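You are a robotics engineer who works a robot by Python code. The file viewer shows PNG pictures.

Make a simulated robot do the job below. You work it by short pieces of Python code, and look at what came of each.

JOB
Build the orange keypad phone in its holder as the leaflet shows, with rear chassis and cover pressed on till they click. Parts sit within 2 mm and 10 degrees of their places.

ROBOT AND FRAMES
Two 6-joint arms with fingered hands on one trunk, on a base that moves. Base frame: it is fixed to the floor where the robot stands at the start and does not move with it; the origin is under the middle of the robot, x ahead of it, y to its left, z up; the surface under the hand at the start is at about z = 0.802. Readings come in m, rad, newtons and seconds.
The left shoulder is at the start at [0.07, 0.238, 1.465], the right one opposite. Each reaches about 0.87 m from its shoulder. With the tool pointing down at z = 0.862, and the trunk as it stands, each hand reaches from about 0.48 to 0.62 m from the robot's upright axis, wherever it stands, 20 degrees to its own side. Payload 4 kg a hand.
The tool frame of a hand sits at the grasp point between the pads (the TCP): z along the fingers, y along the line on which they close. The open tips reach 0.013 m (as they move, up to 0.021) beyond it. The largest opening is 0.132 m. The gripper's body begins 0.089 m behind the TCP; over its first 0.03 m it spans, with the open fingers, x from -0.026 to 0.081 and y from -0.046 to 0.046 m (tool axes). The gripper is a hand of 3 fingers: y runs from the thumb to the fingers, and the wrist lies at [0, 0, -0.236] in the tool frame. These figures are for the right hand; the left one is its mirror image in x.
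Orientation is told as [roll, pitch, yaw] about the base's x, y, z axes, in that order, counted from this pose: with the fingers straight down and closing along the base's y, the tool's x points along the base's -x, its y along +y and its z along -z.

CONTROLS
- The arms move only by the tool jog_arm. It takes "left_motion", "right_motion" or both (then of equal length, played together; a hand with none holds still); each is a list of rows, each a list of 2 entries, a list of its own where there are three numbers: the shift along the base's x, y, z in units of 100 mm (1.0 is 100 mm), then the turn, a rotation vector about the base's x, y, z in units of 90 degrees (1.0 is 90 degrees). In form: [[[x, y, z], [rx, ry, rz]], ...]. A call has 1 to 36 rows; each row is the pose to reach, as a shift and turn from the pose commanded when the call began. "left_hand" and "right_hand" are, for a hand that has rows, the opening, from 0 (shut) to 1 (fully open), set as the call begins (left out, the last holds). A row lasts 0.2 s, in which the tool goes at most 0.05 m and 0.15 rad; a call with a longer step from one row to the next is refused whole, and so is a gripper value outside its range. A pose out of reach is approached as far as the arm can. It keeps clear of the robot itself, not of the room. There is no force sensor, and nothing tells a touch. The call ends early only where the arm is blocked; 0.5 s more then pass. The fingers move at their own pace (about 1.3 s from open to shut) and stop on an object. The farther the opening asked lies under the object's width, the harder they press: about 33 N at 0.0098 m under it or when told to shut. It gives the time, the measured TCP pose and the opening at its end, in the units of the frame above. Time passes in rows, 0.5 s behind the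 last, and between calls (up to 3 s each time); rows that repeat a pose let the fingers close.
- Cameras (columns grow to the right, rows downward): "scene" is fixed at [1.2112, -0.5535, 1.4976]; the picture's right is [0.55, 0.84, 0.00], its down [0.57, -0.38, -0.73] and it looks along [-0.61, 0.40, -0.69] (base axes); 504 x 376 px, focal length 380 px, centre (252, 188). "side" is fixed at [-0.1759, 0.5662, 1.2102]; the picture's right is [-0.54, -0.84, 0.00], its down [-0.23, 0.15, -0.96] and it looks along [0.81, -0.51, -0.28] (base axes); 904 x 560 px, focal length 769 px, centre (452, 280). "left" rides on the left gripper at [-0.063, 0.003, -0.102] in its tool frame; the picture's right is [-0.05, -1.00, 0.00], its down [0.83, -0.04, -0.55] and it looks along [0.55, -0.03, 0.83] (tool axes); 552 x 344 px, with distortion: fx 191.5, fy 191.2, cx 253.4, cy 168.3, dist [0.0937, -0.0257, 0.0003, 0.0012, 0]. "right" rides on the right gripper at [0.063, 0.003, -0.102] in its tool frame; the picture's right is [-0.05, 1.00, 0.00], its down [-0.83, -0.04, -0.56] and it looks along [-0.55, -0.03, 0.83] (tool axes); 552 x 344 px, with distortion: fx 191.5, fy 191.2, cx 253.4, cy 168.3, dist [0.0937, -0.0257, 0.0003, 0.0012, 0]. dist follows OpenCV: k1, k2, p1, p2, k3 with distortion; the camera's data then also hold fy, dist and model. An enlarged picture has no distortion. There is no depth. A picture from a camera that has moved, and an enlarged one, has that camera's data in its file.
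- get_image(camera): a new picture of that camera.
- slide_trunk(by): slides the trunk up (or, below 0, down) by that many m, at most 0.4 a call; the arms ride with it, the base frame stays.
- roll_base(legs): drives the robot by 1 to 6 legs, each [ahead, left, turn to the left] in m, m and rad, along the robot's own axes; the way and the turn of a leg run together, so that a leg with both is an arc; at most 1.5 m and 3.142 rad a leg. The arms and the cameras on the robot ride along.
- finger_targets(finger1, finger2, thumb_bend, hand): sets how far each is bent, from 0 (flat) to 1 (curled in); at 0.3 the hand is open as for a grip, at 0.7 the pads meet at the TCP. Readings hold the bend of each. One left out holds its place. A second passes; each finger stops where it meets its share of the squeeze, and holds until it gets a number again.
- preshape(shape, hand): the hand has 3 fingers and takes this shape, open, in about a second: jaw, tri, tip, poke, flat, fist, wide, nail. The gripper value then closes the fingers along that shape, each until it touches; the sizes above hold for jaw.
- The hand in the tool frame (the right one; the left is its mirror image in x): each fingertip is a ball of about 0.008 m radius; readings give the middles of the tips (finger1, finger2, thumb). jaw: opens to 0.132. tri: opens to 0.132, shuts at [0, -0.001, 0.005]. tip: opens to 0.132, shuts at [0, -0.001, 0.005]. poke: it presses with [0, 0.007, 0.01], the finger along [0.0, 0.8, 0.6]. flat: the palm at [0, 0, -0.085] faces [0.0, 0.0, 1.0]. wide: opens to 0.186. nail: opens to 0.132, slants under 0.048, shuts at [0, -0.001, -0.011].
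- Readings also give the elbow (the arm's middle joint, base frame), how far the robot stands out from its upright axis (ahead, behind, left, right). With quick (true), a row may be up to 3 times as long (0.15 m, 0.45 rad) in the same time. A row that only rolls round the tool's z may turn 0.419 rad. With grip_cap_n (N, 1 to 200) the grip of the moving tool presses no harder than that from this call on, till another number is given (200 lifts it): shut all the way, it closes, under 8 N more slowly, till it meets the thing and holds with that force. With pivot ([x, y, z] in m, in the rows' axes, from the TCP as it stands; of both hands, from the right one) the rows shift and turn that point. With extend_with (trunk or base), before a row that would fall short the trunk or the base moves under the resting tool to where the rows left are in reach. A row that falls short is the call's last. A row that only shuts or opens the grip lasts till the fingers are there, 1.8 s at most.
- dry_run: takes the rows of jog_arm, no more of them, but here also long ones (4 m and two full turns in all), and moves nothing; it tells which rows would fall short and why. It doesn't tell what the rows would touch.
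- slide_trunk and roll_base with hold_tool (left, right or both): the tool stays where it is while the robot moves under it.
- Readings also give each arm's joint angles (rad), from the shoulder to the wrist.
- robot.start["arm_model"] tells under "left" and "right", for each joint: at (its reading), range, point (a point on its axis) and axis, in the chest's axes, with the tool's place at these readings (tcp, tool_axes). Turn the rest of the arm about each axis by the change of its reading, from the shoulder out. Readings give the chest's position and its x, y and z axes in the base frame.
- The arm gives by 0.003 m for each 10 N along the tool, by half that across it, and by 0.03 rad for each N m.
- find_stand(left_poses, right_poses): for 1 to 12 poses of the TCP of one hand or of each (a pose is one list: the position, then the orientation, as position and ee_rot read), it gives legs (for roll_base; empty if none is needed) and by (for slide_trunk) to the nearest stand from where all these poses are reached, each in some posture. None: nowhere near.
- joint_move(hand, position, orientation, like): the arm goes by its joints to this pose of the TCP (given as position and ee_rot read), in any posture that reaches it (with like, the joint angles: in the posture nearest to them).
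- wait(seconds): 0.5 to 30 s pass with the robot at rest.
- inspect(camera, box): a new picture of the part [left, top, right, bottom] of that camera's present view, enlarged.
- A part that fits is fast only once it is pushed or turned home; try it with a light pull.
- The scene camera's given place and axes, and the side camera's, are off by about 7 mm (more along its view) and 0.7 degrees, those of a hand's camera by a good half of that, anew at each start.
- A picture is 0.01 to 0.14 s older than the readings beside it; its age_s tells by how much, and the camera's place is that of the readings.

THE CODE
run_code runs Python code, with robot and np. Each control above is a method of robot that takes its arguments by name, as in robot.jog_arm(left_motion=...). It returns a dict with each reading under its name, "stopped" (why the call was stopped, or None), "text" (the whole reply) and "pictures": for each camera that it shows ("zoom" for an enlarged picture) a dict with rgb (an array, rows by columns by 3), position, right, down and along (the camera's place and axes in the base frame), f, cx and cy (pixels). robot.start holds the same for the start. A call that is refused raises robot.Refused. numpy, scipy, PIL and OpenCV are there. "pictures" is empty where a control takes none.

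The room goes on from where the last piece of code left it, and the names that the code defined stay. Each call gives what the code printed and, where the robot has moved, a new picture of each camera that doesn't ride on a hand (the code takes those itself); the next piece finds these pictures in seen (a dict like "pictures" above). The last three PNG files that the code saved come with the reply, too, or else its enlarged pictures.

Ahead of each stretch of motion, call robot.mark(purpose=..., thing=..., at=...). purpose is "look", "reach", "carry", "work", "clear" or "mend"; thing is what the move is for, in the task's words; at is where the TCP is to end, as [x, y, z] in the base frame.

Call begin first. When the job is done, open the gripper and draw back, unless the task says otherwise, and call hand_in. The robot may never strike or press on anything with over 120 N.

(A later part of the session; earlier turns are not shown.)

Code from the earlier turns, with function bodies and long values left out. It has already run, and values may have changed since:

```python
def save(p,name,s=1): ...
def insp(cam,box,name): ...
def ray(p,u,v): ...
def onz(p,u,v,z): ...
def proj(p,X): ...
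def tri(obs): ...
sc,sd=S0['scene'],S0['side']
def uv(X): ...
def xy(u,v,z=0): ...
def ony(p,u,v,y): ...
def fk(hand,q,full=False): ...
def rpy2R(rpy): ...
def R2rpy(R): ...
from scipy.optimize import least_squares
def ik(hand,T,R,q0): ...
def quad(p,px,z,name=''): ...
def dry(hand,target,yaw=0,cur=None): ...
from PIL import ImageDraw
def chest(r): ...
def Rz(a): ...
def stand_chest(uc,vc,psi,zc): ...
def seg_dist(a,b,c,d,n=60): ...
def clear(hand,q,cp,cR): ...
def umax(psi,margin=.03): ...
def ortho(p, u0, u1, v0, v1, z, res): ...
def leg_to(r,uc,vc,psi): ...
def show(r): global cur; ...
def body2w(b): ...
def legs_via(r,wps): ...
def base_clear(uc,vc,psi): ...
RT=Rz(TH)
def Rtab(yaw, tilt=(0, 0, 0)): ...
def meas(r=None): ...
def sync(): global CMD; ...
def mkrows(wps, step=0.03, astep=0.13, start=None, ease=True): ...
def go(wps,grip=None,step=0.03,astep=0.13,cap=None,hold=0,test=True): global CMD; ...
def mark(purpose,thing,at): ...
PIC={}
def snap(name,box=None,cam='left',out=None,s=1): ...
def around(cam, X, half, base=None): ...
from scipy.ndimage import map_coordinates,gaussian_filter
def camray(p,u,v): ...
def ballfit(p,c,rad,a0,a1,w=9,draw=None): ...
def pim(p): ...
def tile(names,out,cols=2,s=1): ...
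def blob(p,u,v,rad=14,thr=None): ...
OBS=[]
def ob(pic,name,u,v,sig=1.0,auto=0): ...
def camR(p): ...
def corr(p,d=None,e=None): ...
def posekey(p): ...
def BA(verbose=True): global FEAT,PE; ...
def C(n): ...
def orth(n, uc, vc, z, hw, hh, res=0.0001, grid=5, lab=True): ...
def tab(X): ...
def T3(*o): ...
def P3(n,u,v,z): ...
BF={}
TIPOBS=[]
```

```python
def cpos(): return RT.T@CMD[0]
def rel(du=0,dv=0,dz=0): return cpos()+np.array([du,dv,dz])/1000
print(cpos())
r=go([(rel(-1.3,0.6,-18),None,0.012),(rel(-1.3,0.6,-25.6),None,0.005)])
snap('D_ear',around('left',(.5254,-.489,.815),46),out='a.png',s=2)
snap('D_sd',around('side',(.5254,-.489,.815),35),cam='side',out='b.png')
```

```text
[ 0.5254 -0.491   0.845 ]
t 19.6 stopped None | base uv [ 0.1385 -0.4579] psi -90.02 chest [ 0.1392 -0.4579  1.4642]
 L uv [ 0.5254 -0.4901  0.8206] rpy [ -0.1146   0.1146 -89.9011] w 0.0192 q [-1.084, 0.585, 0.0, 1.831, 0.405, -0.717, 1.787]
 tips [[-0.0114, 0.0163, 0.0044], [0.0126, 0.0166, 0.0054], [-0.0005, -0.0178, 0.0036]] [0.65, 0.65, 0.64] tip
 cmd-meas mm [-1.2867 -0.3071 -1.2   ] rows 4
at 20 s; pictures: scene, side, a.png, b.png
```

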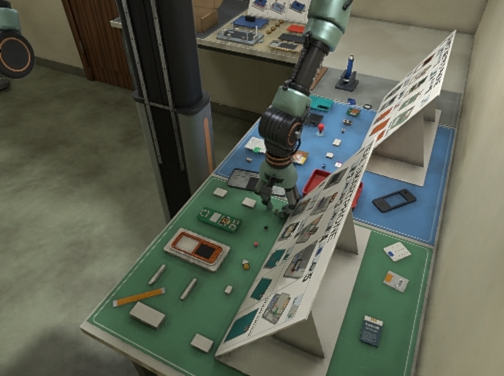

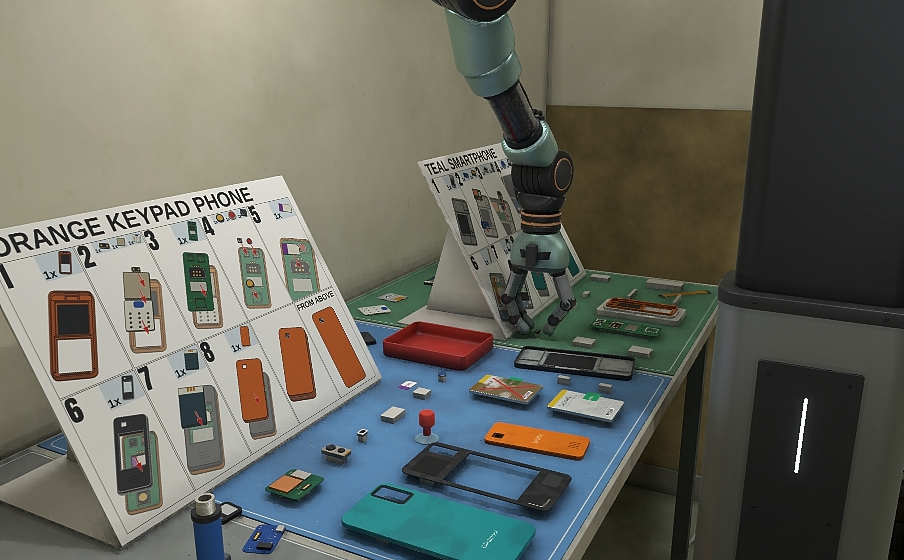

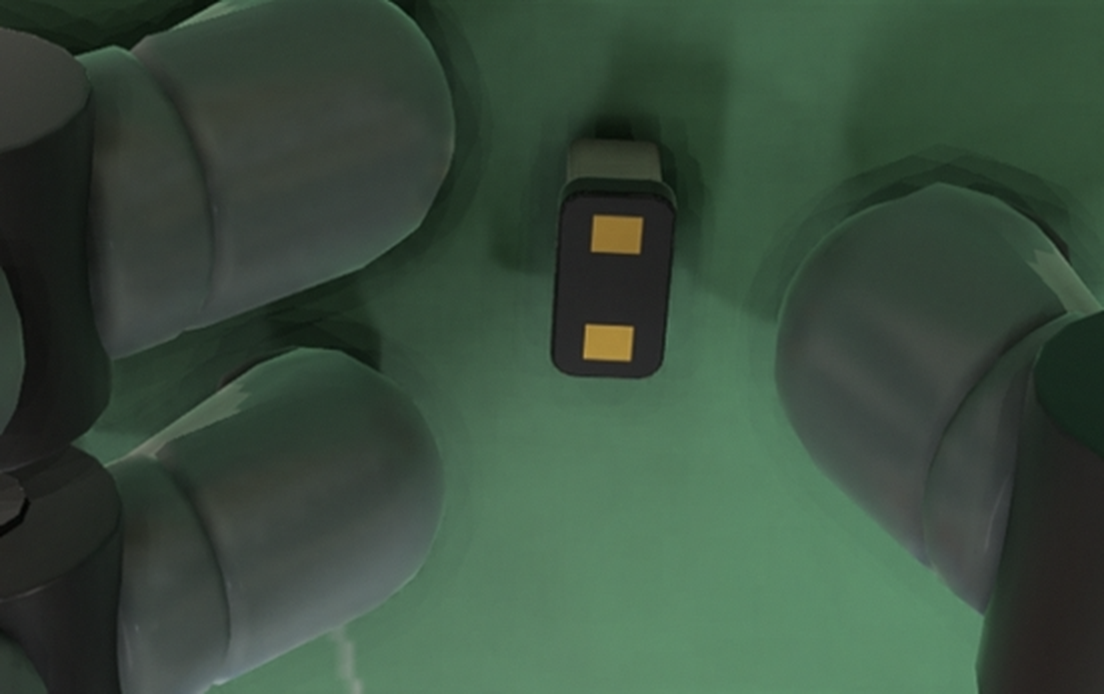

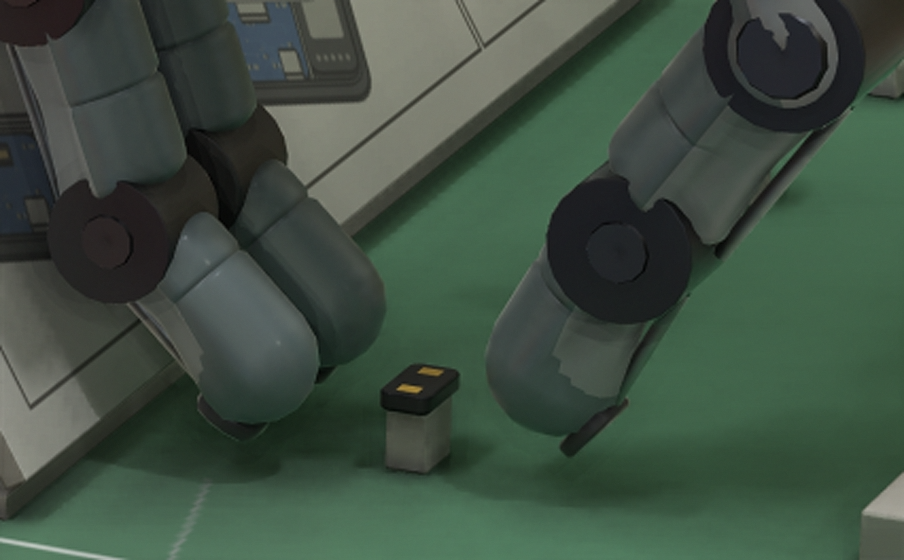

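```python
for pic,k,u,v in [('B_sd',2,561.9,270.0),('B_sd',1,294.4,257.7),('B_sd',0,320.5,235.7),('B_f1',0,244.1,115.5),('B_f1',1,254.7,265.0),('B_f2',2,225.7,197.1)]: TIPOBS.append((pic,k,u,v))
OBS[:]=[o for o in OBS if 'ball' not in o[1]]
for nm,balls in {'D_sd':[((567,358),80,110,200),((255,360),63,-40,80),((322,305),63,-30,60)],'D_ear':[((152,65),76,-50,60),((148,248),73,-70,60),((472,178),83,140,250)]}.items():
    p=PIC[nm]
    for k,b in zip((2,1,0) if nm=='D_sd' else (0,1,2),balls):
        x,e=ballfit(p,*b,w=7); print(nm,k,x,e); BF[nm,k]=x; TIPOBS.append((nm,k,x[0],x[1]))
ob('D_ear','e0',308,117,.7,20); ob('D_ear','e1',304,171,.7,20)
BA()
for k in range(3): print('\n',k,T3(*[(n,*BF[n,k][:2]) for n in ('D_sd','D_ear')]),end='')
print(); print(P3('D_ear',278,140,.8125),P3('D_ear',336,142,.8125),P3('D_ear',308,96,.8125),P3('D_ear',304,189,.8125))
```

```text
D_sd 2 [560.9827 361.662    0.0076] 0.6314786587130629
D_sd 1 [254.1632 359.3779   0.0066] 0.49035199466025003
D_sd 0 [321.5247 304.1242   0.0065] 0.42165543590053034
D_ear 0 [152.1414  62.5986   0.0643] 0.4449668299059646
D_ear 1 [152.3302 244.8351   0.0601] 0.7069577065720414
D_ear 2 [471.1408 178.3939   0.0709] 0.8196560088985929
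left [-1.79  0.92 -2.  ] [ 0.005 -0.345  0.087] +- [0.39 0.36 0.54]
side [5.87 1.69 6.  ] [ 0.486  0.065 -0.061] +- [3.05 3.71 2.8 ]
scene [-1.77 -0.42  1.01] [-0.001 -0.209  0.614] +- [2.76 3.26 2.01]
pose [ 0.5251 -0.4902  0.8459] [0.33 0.49 0.06] [ 0.    0.05 -0.01]
pose [ 0.5254 -0.4901  0.8206] [-0.34 -0.03  0.28] [0.01 0.   0.01]
pose [ 0.4271 -0.6988  0.8748] [-0.14 -0.72 -0.41] [-0.1  -0.04  0.02]
pose [ 0.3503 -1.0061  1.0576] [0.15 0.21 0.07] [ 0.09 -0.02 -0.1 ]
tips {0: array([ 0.54,  0.09, -0.3 ]), 1: array([-0.75,  0.47,  0.5 ]), 2: array([ 0.22, -0.02,  0.11])}
rms 0.39799978345810816 worst [(('A_holder', 'p12'), array([-0.7, -2. ])), (('board_sc', 'ba2'), array([-1.7,  0.3])), (('A_holder', 'lens'), array([-0.4,  1.5])), (('B_ear', 'ba0'), array([ 0.2, -1.3]))]
ba0 [ 464.3 -501.8  809.4]; ba1 [ 435.  -501.3  809.4]; ba2 [ 435.  -477.6  809.2]; ba3 [ 464.6 -477.9  809.1]; bb0 [ 379.9 -501.2  808.9]; bb1 [ 350.5 -500.8  809.3]; bb2 [ 350.4 -477.5  809.4]; bb3 [ 380.  -477.5  809. ]; bluevib [ 575.9 -271.5  812.5]; e0 [ 524.5 -493.7  812.2]; e1 [ 524.6 -486.7  812.2]; key [ 805.7 -496.9  805.5]; lens [ 524.  -550.2  814.2]; p00 [ 427.6 -578.2  810.7]; p01 [ 427.6 -573.1  810.7]; p02 [ 427.5 -568.   810.7]; p10 [ 421.4 -578.1  810.7]; p11 [ 421.4 -573.1  810.7]; p12 [ 421.4 -567.9  810.8]; r0 [ 452.  -692.5  816.3]; r1 [ 408.3 -692.1  816. ]; shield [ 399.4 -574.6  811.9]; spk [ 531.3 -669.3  809.9]; vib [ 523.9 -604.9  812.9]; w0 [ 449.9 -690.9  813.4]; w1 [ 411.  -690.8  813.7]; 
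 0 (array([ 541.54, -501.15,  815.91]), array([0.16, 0.16]))
 1 (array([ 541.57, -478.27,  815.94]), array([0.13, 0.13]))
 2 (array([ 506.55, -489.83,  817.6 ]), array([0., 0.]))
[ 527.76 -490.77  812.5 ] [ 521.25 -490.83  812.5 ] [ 524.74 -496.41  812.5 ] [ 524.47 -484.49  812.5 ]
at 20 s; pictures: none, as the robot has not moved
```

```python
r=go([(rel(-1.6,-0.45,-2.1),None)])
r=go([(rel(),None)],grip=0,cap=3,hold=2)
snap('E_ear',around('left',(.5245,-.490,.812),46),out='a.png',s=2)
snap('E_sd',around('side',(.5254,-.489,.815),35),cam='side',out='b.png')
```

```text
t 20.2 stopped None | base uv [ 0.1385 -0.4579] psi -90.02 chest [ 0.139  -0.458   1.4642]
 L uv [ 0.523  -0.4892  0.819 ] rpy [ -0.1146   0.1146 -89.9011] w 0.0192 q [-1.077, 0.574, 0.0, 1.824, 0.403, -0.719, 1.778]
 tips [[-0.0114, 0.0163, 0.0044], [0.0126, 0.0166, 0.0054], [-0.0005, -0.0178, 0.0036]] [0.65, 0.65, 0.64] tip
 cmd-meas mm [-0.5312 -1.6854 -1.7   ] rows 1
t 21.7 stopped None | base uv [ 0.1385 -0.4579] psi -90.02 chest [ 0.139  -0.4579  1.4642]
 L uv [ 0.5228 -0.4893  0.8192] rpy [ -0.1146   0.1146 -89.9011] w 0.0001 q [-1.077, 0.574, 0.0, 1.826, 0.403, -0.721, 1.778]
 tips [[-0.0117, 0.0051, 0.0052], [0.0121, 0.0051, 0.0049], [-0.0006, -0.0089, 0.004]] [0.7, 0.71, 0.7] tip
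 cmd-meas mm [-0.3433 -1.5641 -1.9   ] rows 3
at 22 s; pictures: scene, side, a.png, b.png
```

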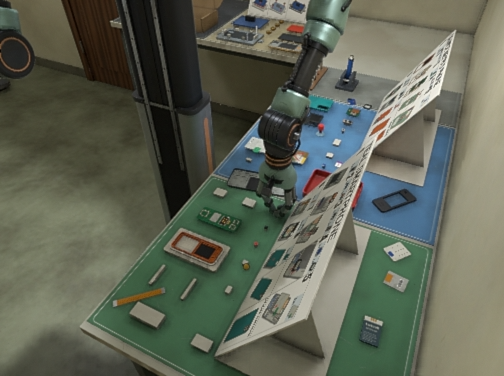

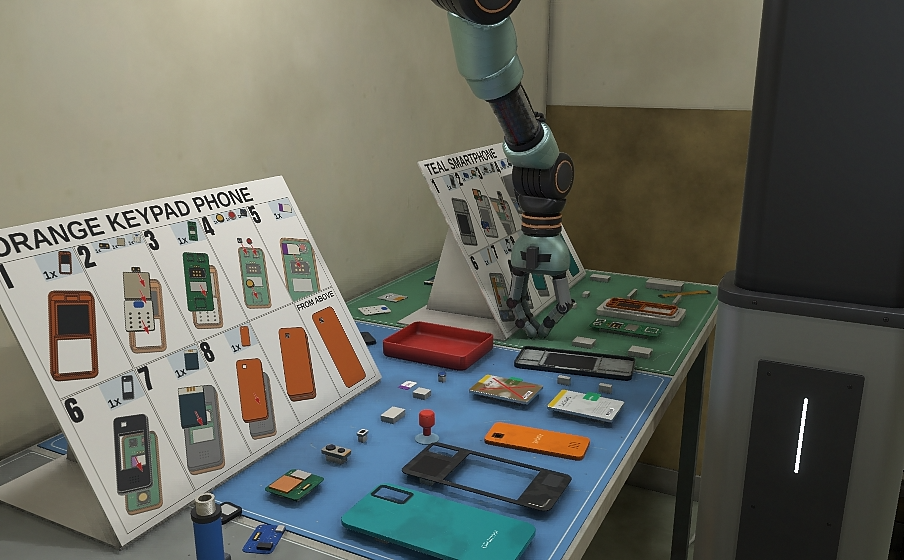

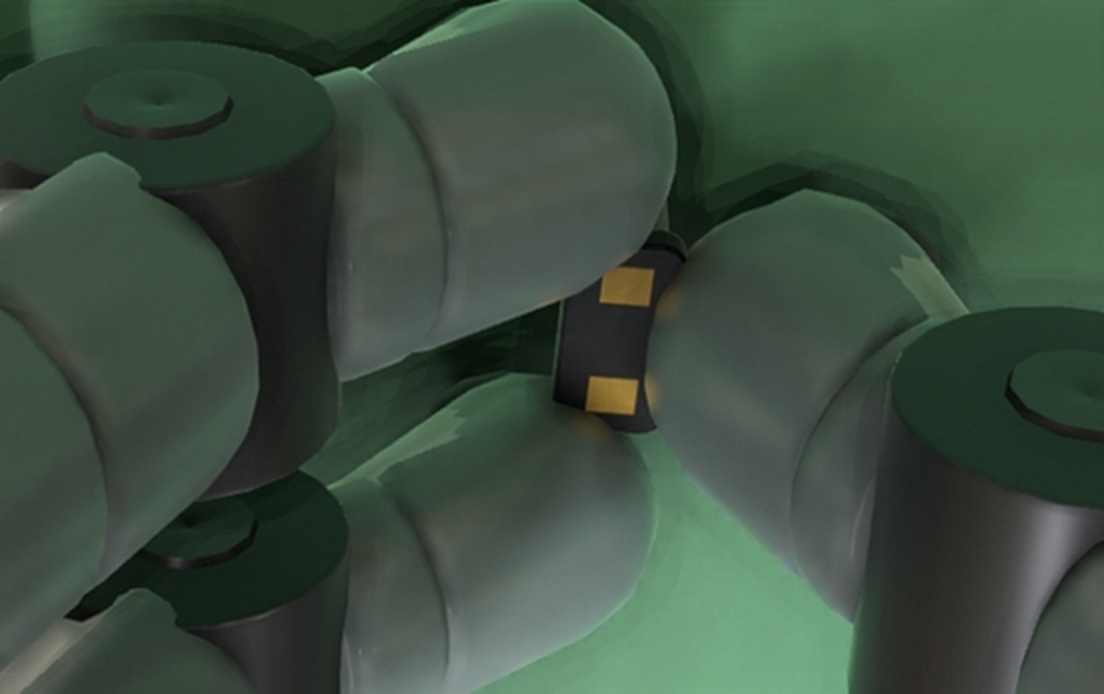

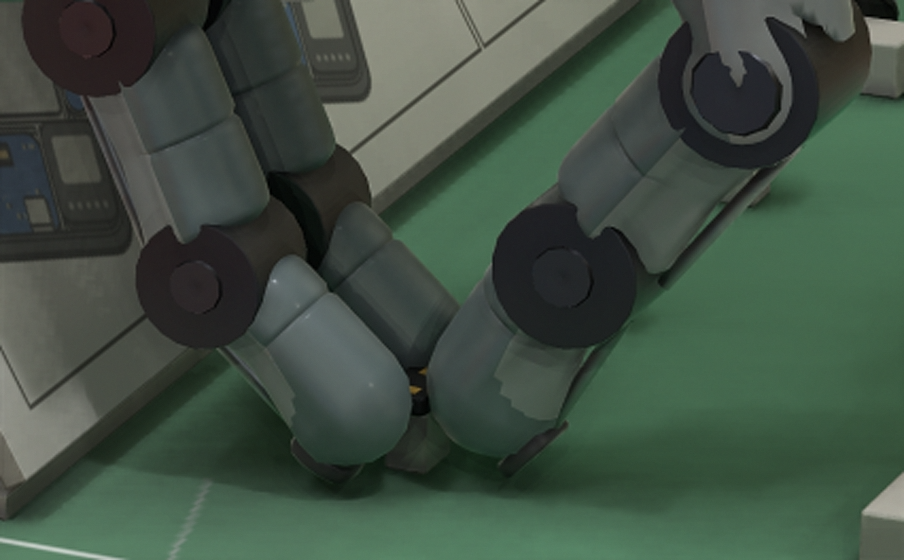

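```python
mark('carry','earpiece',(.457,-.674,.832))
r=go([(rel(0,0,16),None,0.008)])
snap('F_ear',[230,135,322,192],out='a.png',s=2)
snap('F_sd',around('side',(.5254,-.489,.822),35),cam='side',out='b.png')
```

```text
t 22.5 stopped None | base uv [ 0.1385 -0.4579] psi -90.02 chest [ 0.139  -0.458   1.4641]
 L uv [ 0.5228 -0.4909  0.8333] rpy [  0.       0.1146 -89.9011] w 0.0001 q [-1.126, 0.625, 0.0, 1.89, 0.389, -0.728, 1.85]
 tips [[-0.0121, 0.004, 0.0049], [0.0126, 0.0036, 0.0048], [-0.0003, -0.0068, 0.0039]] [0.72, 0.72, 0.7] tip
 cmd-meas mm [-0.3193  0.0481  0.    ] rows 2
at 23 s; pictures: scene, side, a.png, b.png
```

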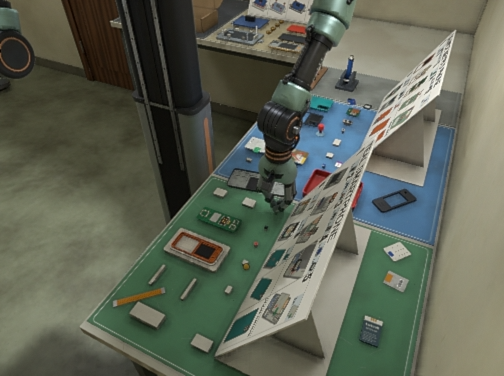

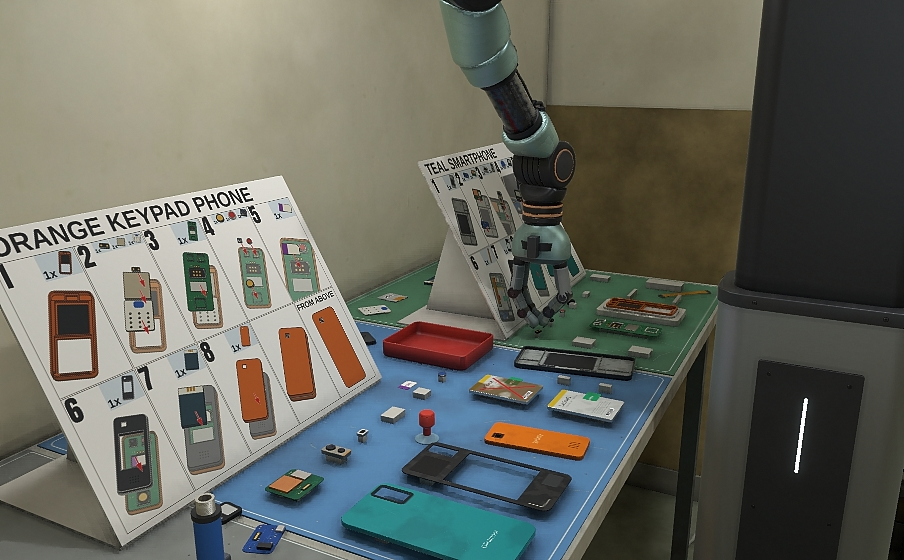

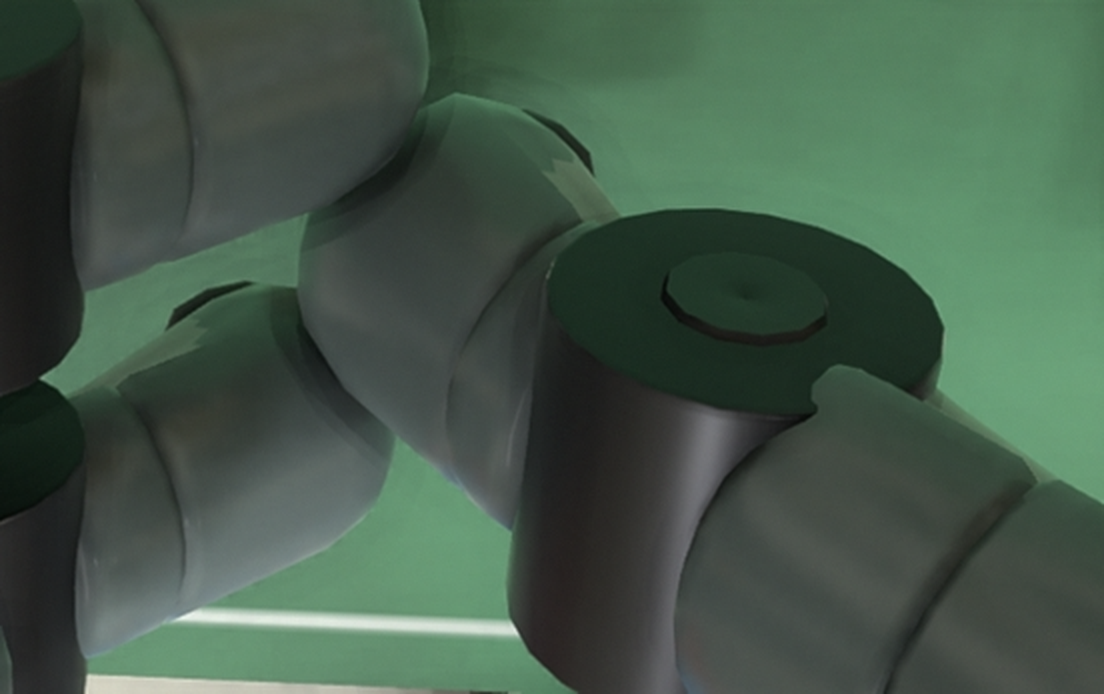

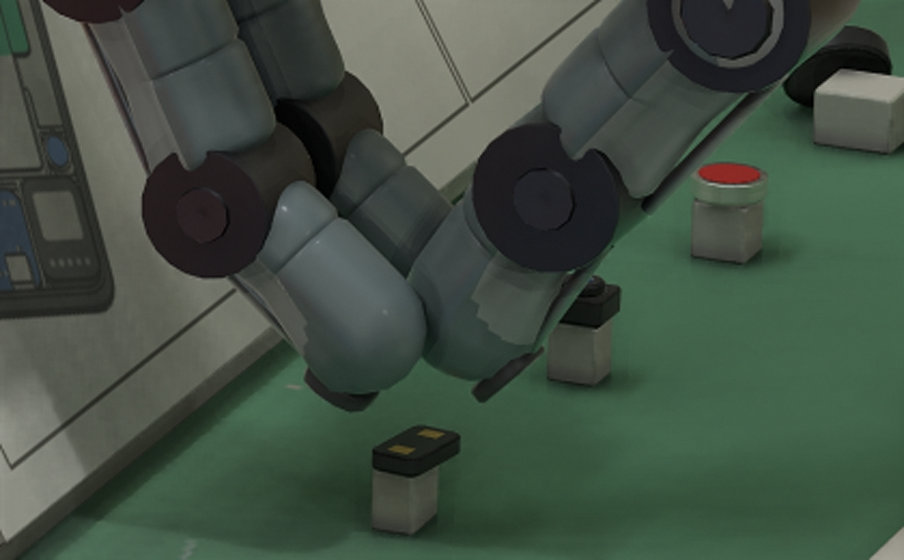

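```python
mark('mend','earpiece',(.5225,-.490,.815))
r=go([(rel(),None)],grip=0.13,hold=1)
snap('G_ear',around('left',(.5245,-.490,.815),46),out='a.png',s=2)
snap('G_sd',around('side',(.5254,-.489,.818),35),cam='side',out='b.png')
snap('G_sc',around('scene',(.5254,-.489,.818),20),cam='scene',out='c.png')
```

```text
t 23.7 stopped None | base uv [ 0.1385 -0.4579] psi -90.02 chest [ 0.139  -0.458   1.4642]
 L uv [ 0.5228 -0.4907  0.8333] rpy [ -0.1146   0.1146 -89.9011] w 0.0163 q [-1.126, 0.625, 0.0, 1.89, 0.389, -0.728, 1.85]
 tips [[-0.011, 0.0171, 0.0045], [0.0115, 0.0169, 0.0048], [-0.0003, -0.0167, 0.0046]] [0.65, 0.65, 0.66] tip
 cmd-meas mm [-0.335  -0.1749  0.    ] rows 2
at 24 s; pictures: scene, side, a.png, b.png, c.png
```

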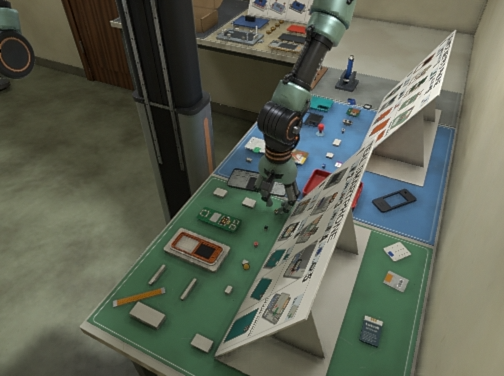

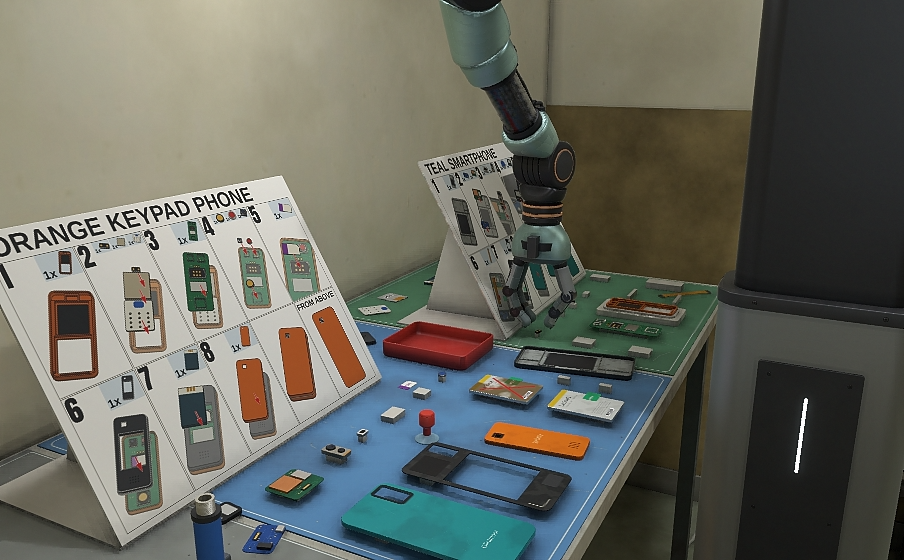

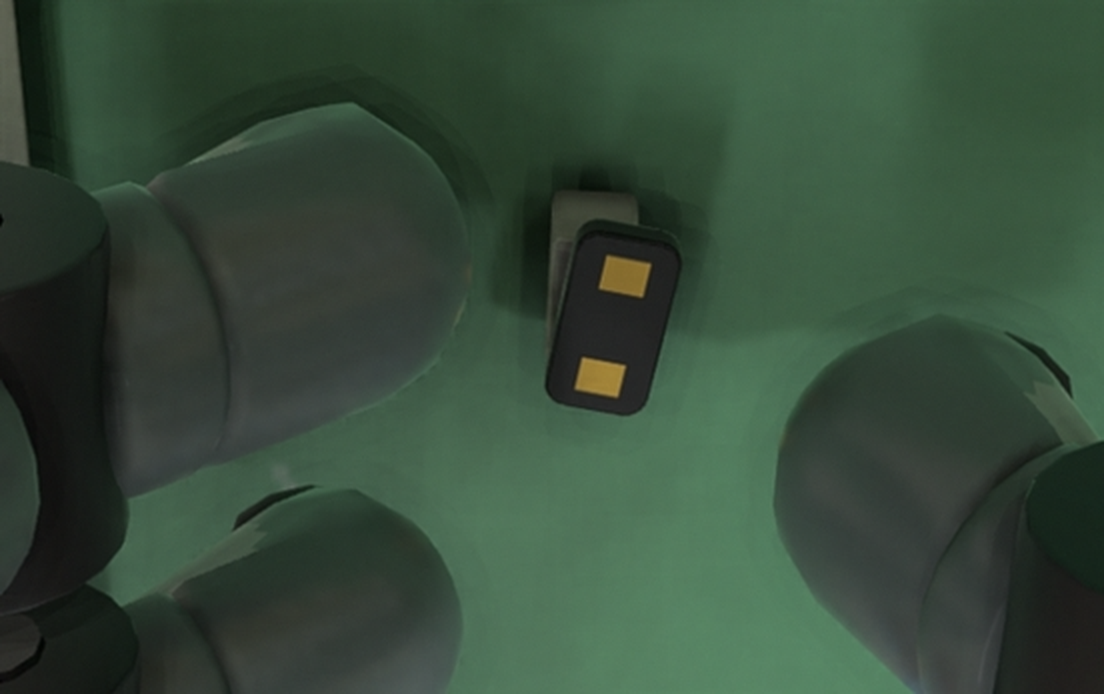

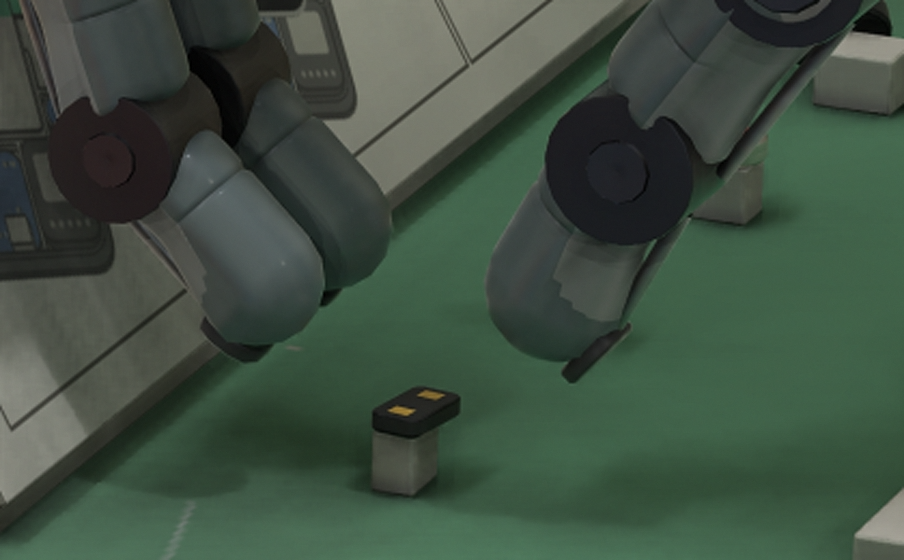

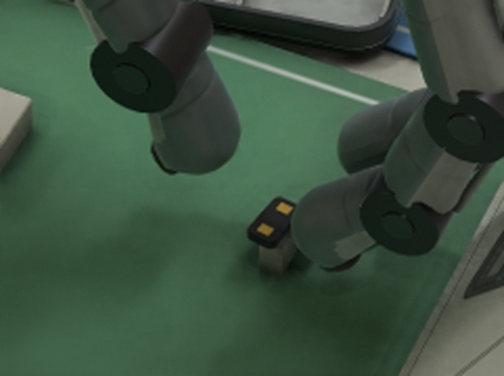

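```python
def B(n,u,v,r=14): return (n,)+tuple(blob(PIC[n],u,v,r)[:2])
e0=[B('G_ear',312,138,20),B('G_sd',431,395,20),B('G_sc',264,230,12)]; e1=[B('G_ear',300,189,20),B('G_sd',401,411,20),B('G_sc',284,208,12)]
print('fixed',T3(*e0[1:]),T3(*e1[1:])); print('all',T3(*e0),T3(*e1)); print('hand',P3(*e0[0],.8122),P3(*e1[0],.8122))
for nm,balls in {'G_sd':[((563,286),75,110,200),((260,279),63,-40,80),((327,227),63,-30,60)],'G_ear':[((158,130),76,-50,60),((158,316),73,-70,10),((470,246),83,140,250)]}.items():
    for k,b in zip((2,1,0) if nm=='G_sd' else (0,1,2),balls):
        x,e=ballfit(PIC[nm],*b,w=7); BF[nm,k]=x
for k in range(3): print(k,T3(*[(n,*BF[n,k][:2]) for n in ('G_sd','G_ear')]))
print('ped base',P3('G_sd',414,496,.8015),'top',P3('G_sd',414,440,.8095))
```

```text
fixed (array([ 522.81, -493.7 ,  812.18]), array([0.03, 0.03])) (array([ 523.91, -486.83,  812.16]), array([0.06, 0.06]))
all (array([ 522.83, -493.36,  812.24]), array([0.37, 0.18, 0.29])) (array([ 523.93, -486.49,  812.23]), array([0.38, 0.2 , 0.29]))
hand [ 523.01 -492.99  812.2 ] [ 524.1 -486.1  812.2]
0 (array([ 539.63, -501.09,  828.88]), array([0., 0.]))
1 (array([ 539.4 , -478.09,  828.91]), array([0.2, 0.2]))
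2 (array([ 505.86, -489.41,  829.35]), array([0.16, 0.16]))
ped base [ 522.19 -487.43  801.5 ] top [ 521.49 -484.89  809.5 ]
at 24 s; pictures: none, as the robot has not moved
```

```python
r=go([(rel(-1.2,0.6,-14),Rtab(-99),0.008),(rel(-1.2,0.6,-19.6),None,0.004)],hold=1)
snap('H_ear',[210,120,302,177],out='a.png',s=2)
snap('H_sd',around('side',(.5254,-.489,.815),35),cam='side',out='b.png')
```

```text
t 24.9 stopped None | base uv [ 0.1386 -0.4578] psi -90.02 chest [ 0.139  -0.4572  1.4644]
 L uv [ 0.5213 -0.4892  0.8172] rpy [  0.      -0.2292 -98.9539] w 0.017 q [-1.075, 0.56, 0.0, 1.819, 0.393, -0.712, 1.613]
 tips [[-0.011, 0.0171, 0.0045], [0.0115, 0.0169, 0.0048], [-0.0003, -0.0167, 0.0046]] [0.65, 0.65, 0.65] tip
 cmd-meas mm [ 0.018  -1.0743 -3.5   ] rows 5
at 25 s; pictures: scene, side, a.png, b.png
```

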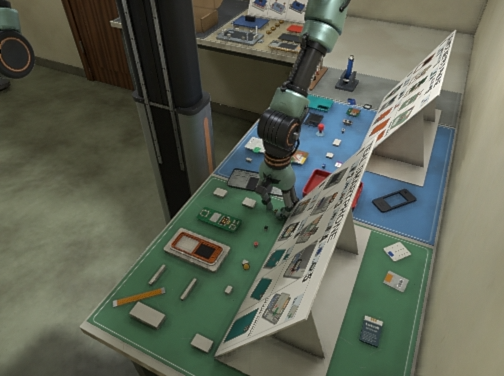

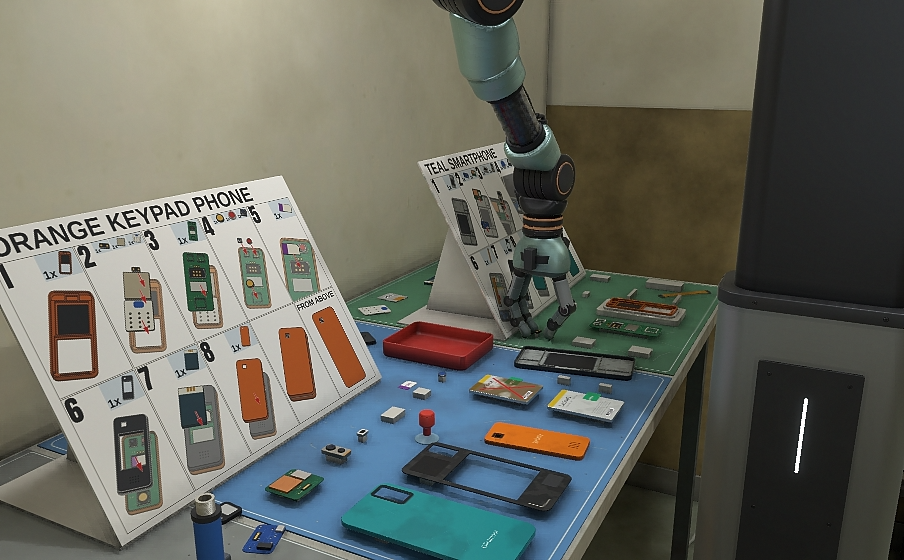

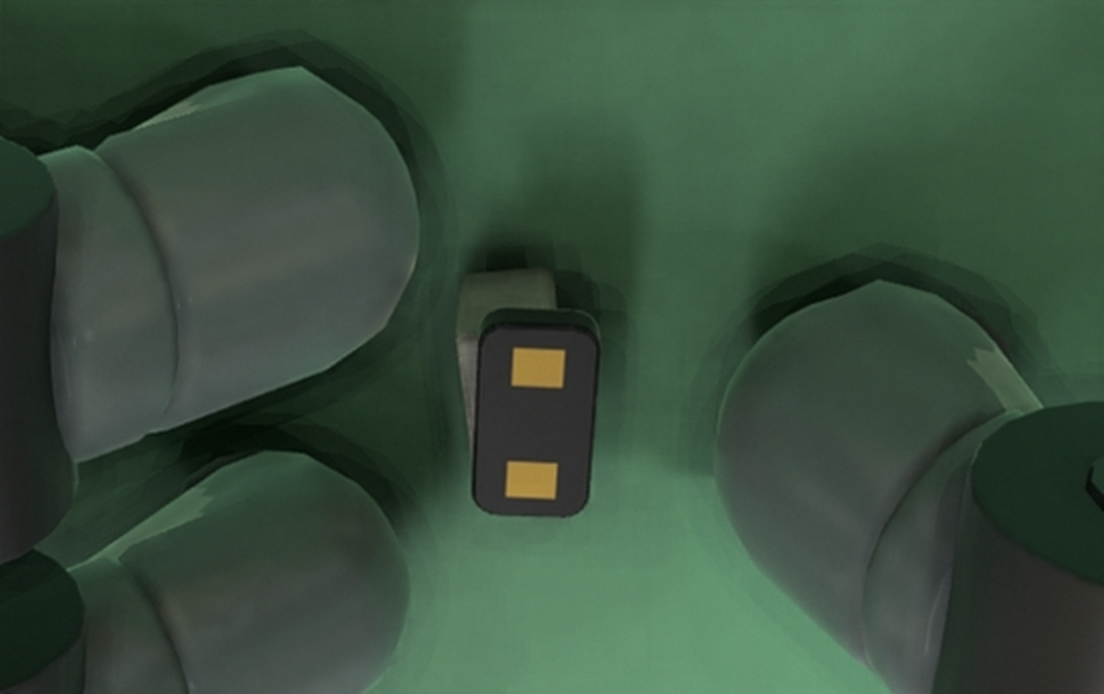

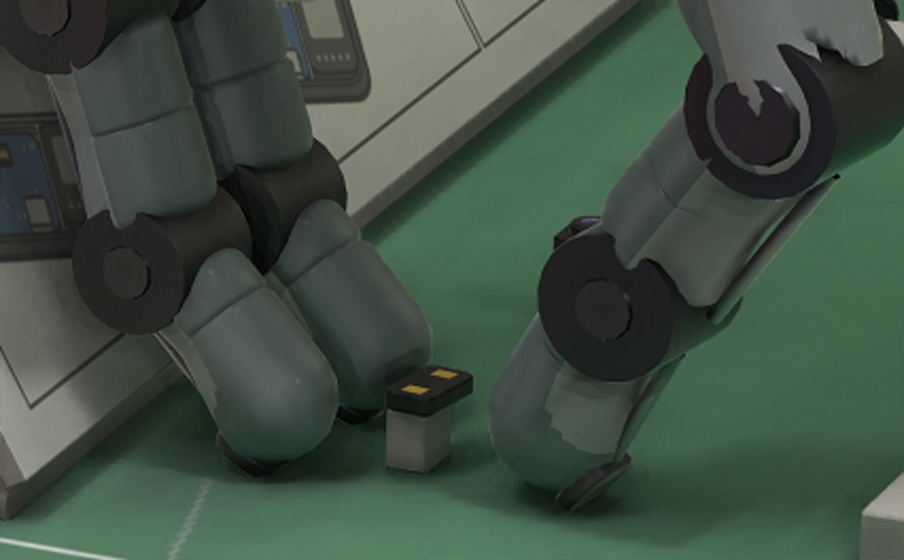

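```python
ax=Rz(np.radians(-9))@np.array([0,1,0.])
r=go([(rel(0.4,0,0.3),Rtab(-99,5*ax))],astep=0.05,hold=1)
snap('I_ear',[210,120,302,177],out='a.png',s=2)
snap('I_sd',around('side',(.5254,-.489,.815),35),cam='side',out='b.png')
for nm,balls in {'I_sd':[((563,420),75,110,200),((272,415),63,-40,80),((368,350),63,-40,0)],'I_ear':[((133,112),76,-50,60),((132,300),73,-70,10),((443,224),83,140,250)]}.items():
    for k,b in zip((2,1,0) if nm=='I_sd' else (0,1,2),balls):
        x,e=ballfit(PIC[nm],*b,w=14); BF[nm,k]=x
for k in range(3): print(k,T3(*[(n,*BF[n,k][:2]) for n in ('I_sd','I_ear')]),BF['I_sd',k],BF['I_ear',k])
```

```text
t 26.0 stopped None | base uv [ 0.1386 -0.4578] psi -90.02 chest [ 0.1391 -0.4573  1.4643]
 L uv [ 0.5227 -0.4901  0.8171] rpy [ -4.6983  -0.0573 -99.2976] w 0.0181 q [-1.073, 0.628, 0.0, 1.789, 0.59, -0.682, 1.508]
 tips [[-0.0125, 0.0158, 0.0051], [0.0123, 0.0166, 0.0052], [0.0002, -0.0181, 0.0038]] [0.65, 0.65, 0.64] tip
 cmd-meas mm [-0.9943 -0.1228 -3.1   ] rows 3
0 (array([ 534.91, -503.84,  812.27]), array([1.34, 1.34])) [391.0651 337.0717   0.0036] [139.8121 114.6421   0.0645]
1 (array([ 543.59, -478.48,  810.61]), array([2.77, 2.77])) [215.3951 389.8795   0.0118] [134.6026 300.8526   0.0648]
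2 (array([ 496.57, -494.03,  822.58]), array([10.15, 10.15])) [738.5635 329.1849   0.0267] [455.2032 229.7344   0.0738]
at 26 s; pictures: scene, side, a.png, b.png
```

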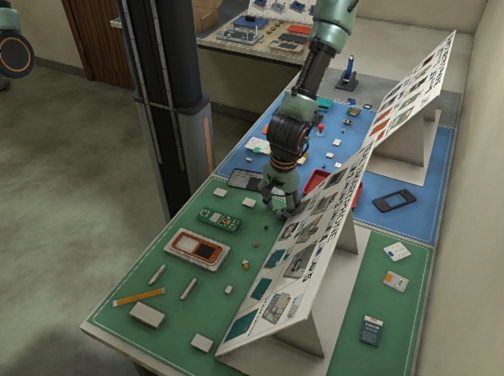

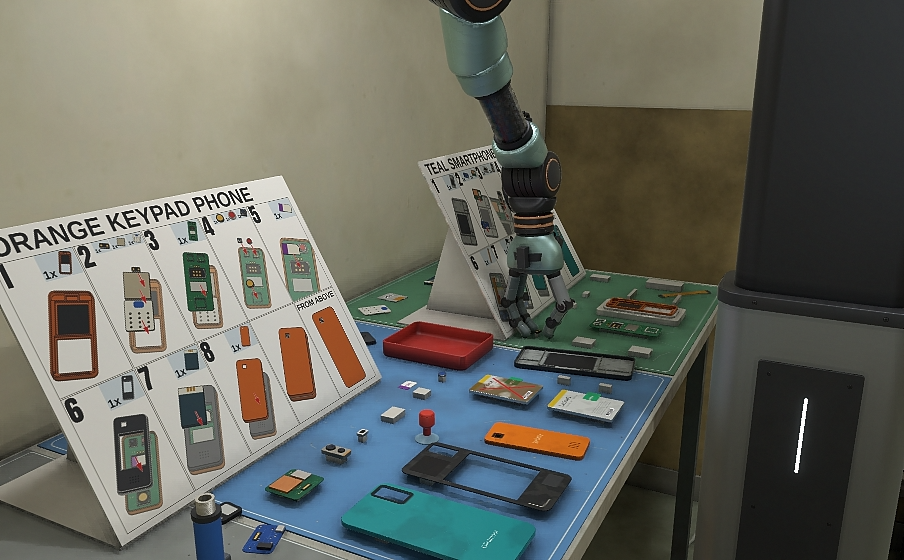

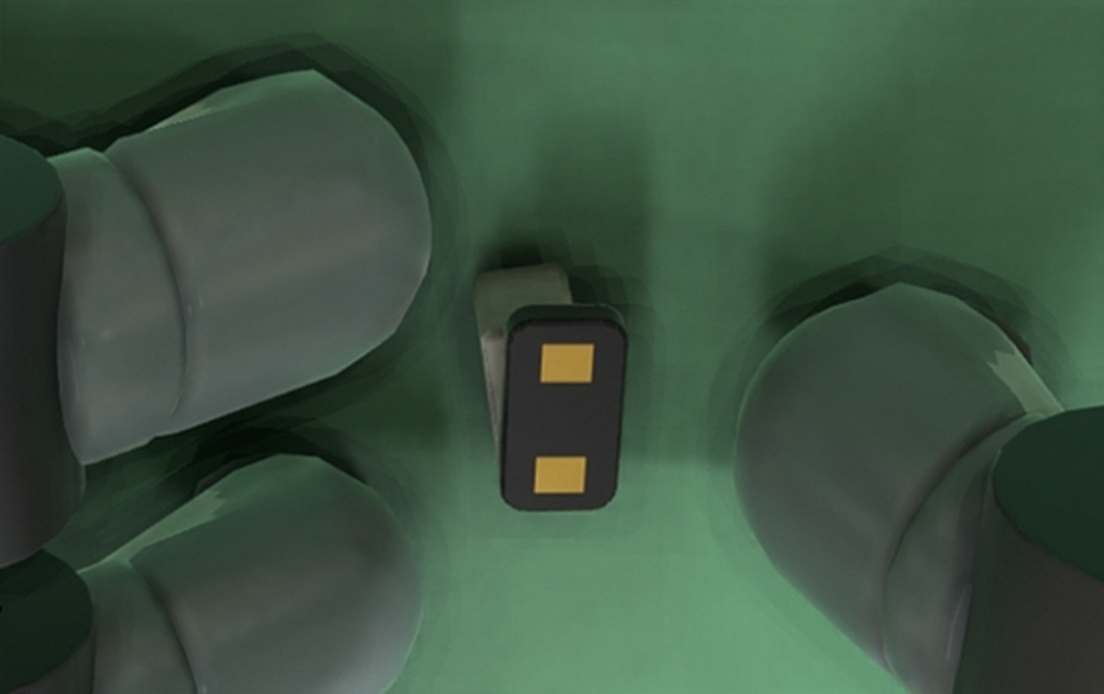

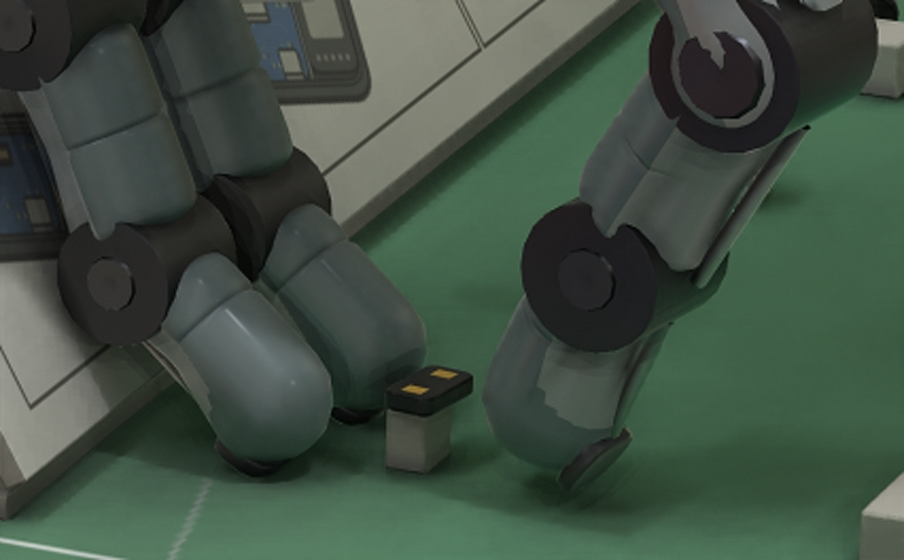

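```python
RAD=[.0079,.0079,.0090]
def ballfit2(p,c,k,a0,a1,dist,w=8,draw=None):
    im=gaussian_filter(p['rgb'].astype(float),(1,1,0)); al=np.arcsin(RAD[k]/dist); c=np.array(c,float)
    for it in range(3):
        d0=camray(p,*c); e1=np.array(p['right'])-d0*(d0@p['right']); e1/=np.linalg.norm(e1); e2=np.cross(d0,e1); pts=[]
        for a in np.radians(np.linspace(a0,a1,40)):
            t=al+np.arange(-w,w,.25)/p['f']; Dd=np.cos(t)[:,None]*d0+np.sin(t)[:,None]*(np.cos(a)*e1+np.sin(a)*e2)
            q=proj(p,p['position']+Dd); pr=np.stack([map_coordinates(im[...,j],[q[:,1]-.5,q[:,0]-.5],order=1,mode='nearest') for j in range(3)],1)
            pts.append(q[np.argmax(np.linalg.norm(np.gradient(pr,axis=0),axis=1))])
        D=np.array([camray(p,*q) for q in pts])
        s=least_squares(lambda x:(np.arccos(np.clip(D@camray(p,*x),-1,1))-al)*p['f'],c,loss='soft_l1',f_scale=.5); c=s.x; w=max(4,w*.6)
    if draw is not None:
        for q in pts: draw.point(tuple(q),fill='red')
        draw.ellipse([c[0]-2,c[1]-2,c[0]+2,c[1]+2],fill='yellow')
    return c,np.std(s.fun)
ims=[]
for s,bs in {'H':{2:((566,425),110,200),1:((273,396),-40,70),0:((370,342),-50,10)},'I':{2:((558,400),110,200),1:((268,400),-40,70),0:((362,345),-50,10)}}.items():
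    im=pim(PIC[s+'_sd']); d=ImageDraw.Draw(im); T,R=PIC[s+'_sd']['tool']
    for k,(c,a0,a1) in bs.items():
        X=T+R@PIC[s+'_sd']['tips'][k]
        c,e=ballfit2(PIC[s+'_sd'],c,k,a0,a1,np.linalg.norm(X-sd['position']),draw=d)
        c0=proj(C(s+'_ear'),X)[0]; c2,e2=ballfit2(PIC[s+'_ear'],c0,k,*[(-50,60),(-70,10),(140,250)][k],np.linalg.norm(X-C(s+'_ear')['position']),w=12)
        print(s,k,c,round(e,2),c2,round(e2,2),T3((s+'_sd',*c),(s+'_ear',*c2)),'read',tab(X))
    ims.append(im.crop((150,260,700,540)))
tile(ims,'a.png',1,2)
```

```text
H 2 [562.9881 416.1397] 1.2 [440.5436 226.7851] 1.1 (array([ 504.93, -486.05,  812.16]), array([0.21, 0.21])) read [ 504.74 -486.89  812.6 ]
H 1 [273.7086 396.6286] 0.49 [135.3158 296.1086] 0.76 (array([ 539.89, -480.02,  811.03]), array([0.44, 0.44])) read [ 539.76 -480.47  812.35]
H 0 [365.8736 342.6127] 0.75 [132.9781 112.8611] 0.42 (array([ 536.48, -502.78,  811.3 ]), array([0.11, 0.11])) read [ 536.46 -502.72  812.74]
I 2 [558.9929 395.4353] 0.84 [451.3882 228.8589] 0.95 (array([ 505.14, -485.99,  814.73]), array([0.15, 0.15])) read [ 504.62 -486.97  814.8 ]
I 1 [268.0075 397.393 ] 0.4 [140.7223 297.8401] 1.62 (array([ 540.18, -480.06,  810.69]), array([0.02, 0.02])) read [ 540.59 -480.6   810.55]
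I 0 [362.2045 344.6567] 1.24 [138.4278 114.4983] 0.45 (array([ 536.62, -502.7 ,  810.94]), array([0.19, 0.19])) read [ 535.8  -504.95  810.74]
a.png tile size 1100 560
at 26 s; pictures: a.png
```

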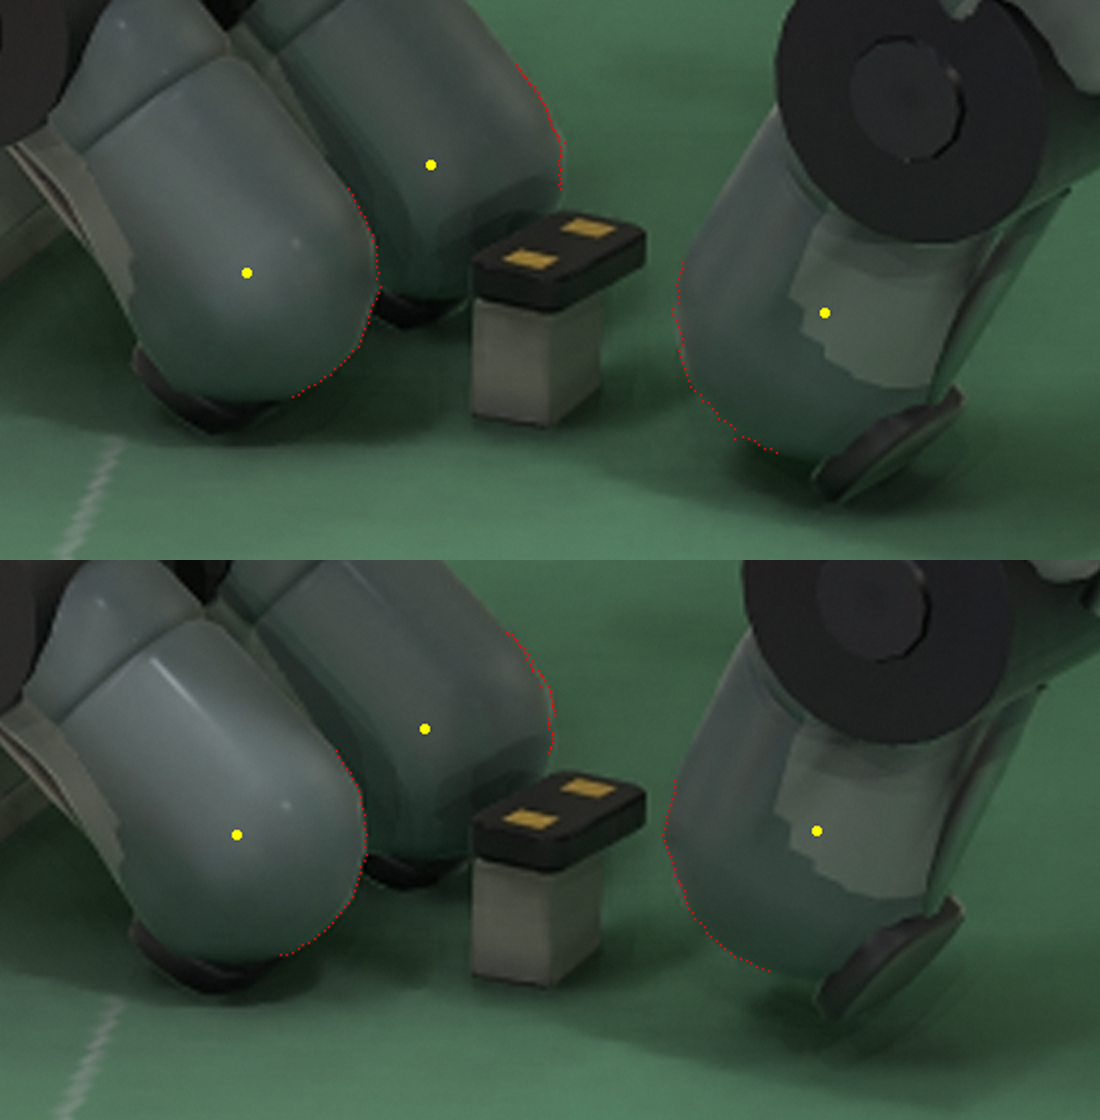

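```python
r=go([(rel(-0.4,0,0.3),Rtab(-99))],astep=0.05)
r=go([(rel(),None)],grip=0,cap=2,hold=2)
snap('J_ear',[210,120,302,177],out='a.png',s=2)
snap('J_sd',around('side',(.5254,-.489,.815),35),cam='side',out='b.png')
```

```text
t 26.9 stopped None | base uv [ 0.1384 -0.4578] psi -90.02 chest [ 0.1387 -0.4574  1.4643]
 L uv [ 0.5211 -0.488   0.8165] rpy [ -0.1719   0.1146 -98.9539] w 0.017 q [-1.073, 0.565, 0.0, 1.819, 0.401, -0.719, 1.611]
 tips [[-0.0125, 0.0158, 0.0051], [0.0123, 0.0166, 0.0052], [0.0002, -0.0181, 0.0038]] [0.65, 0.65, 0.64] tip
 cmd-meas mm [ 0.2485 -2.2562 -2.2   ] rows 2
t 28.4 stopped None | base uv [ 0.1385 -0.4579] psi -90.02 chest [ 0.139  -0.4575  1.4642]
 L uv [ 0.5213 -0.4882  0.8167] rpy [  0.1146  -0.0573 -99.1258] w 0.0002 q [-1.075, 0.562, 0.0, 1.82, 0.391, -0.717, 1.618]
 tips [[-0.0121, 0.0095, 0.0056], [0.0125, 0.0037, 0.0048], [-0.0004, -0.0067, 0.0035]] [0.68, 0.72, 0.7] tip
 cmd-meas mm [ 0.0412 -2.0174 -2.4   ] rows 3
at 28 s; pictures: scene, side, a.png, b.png
```

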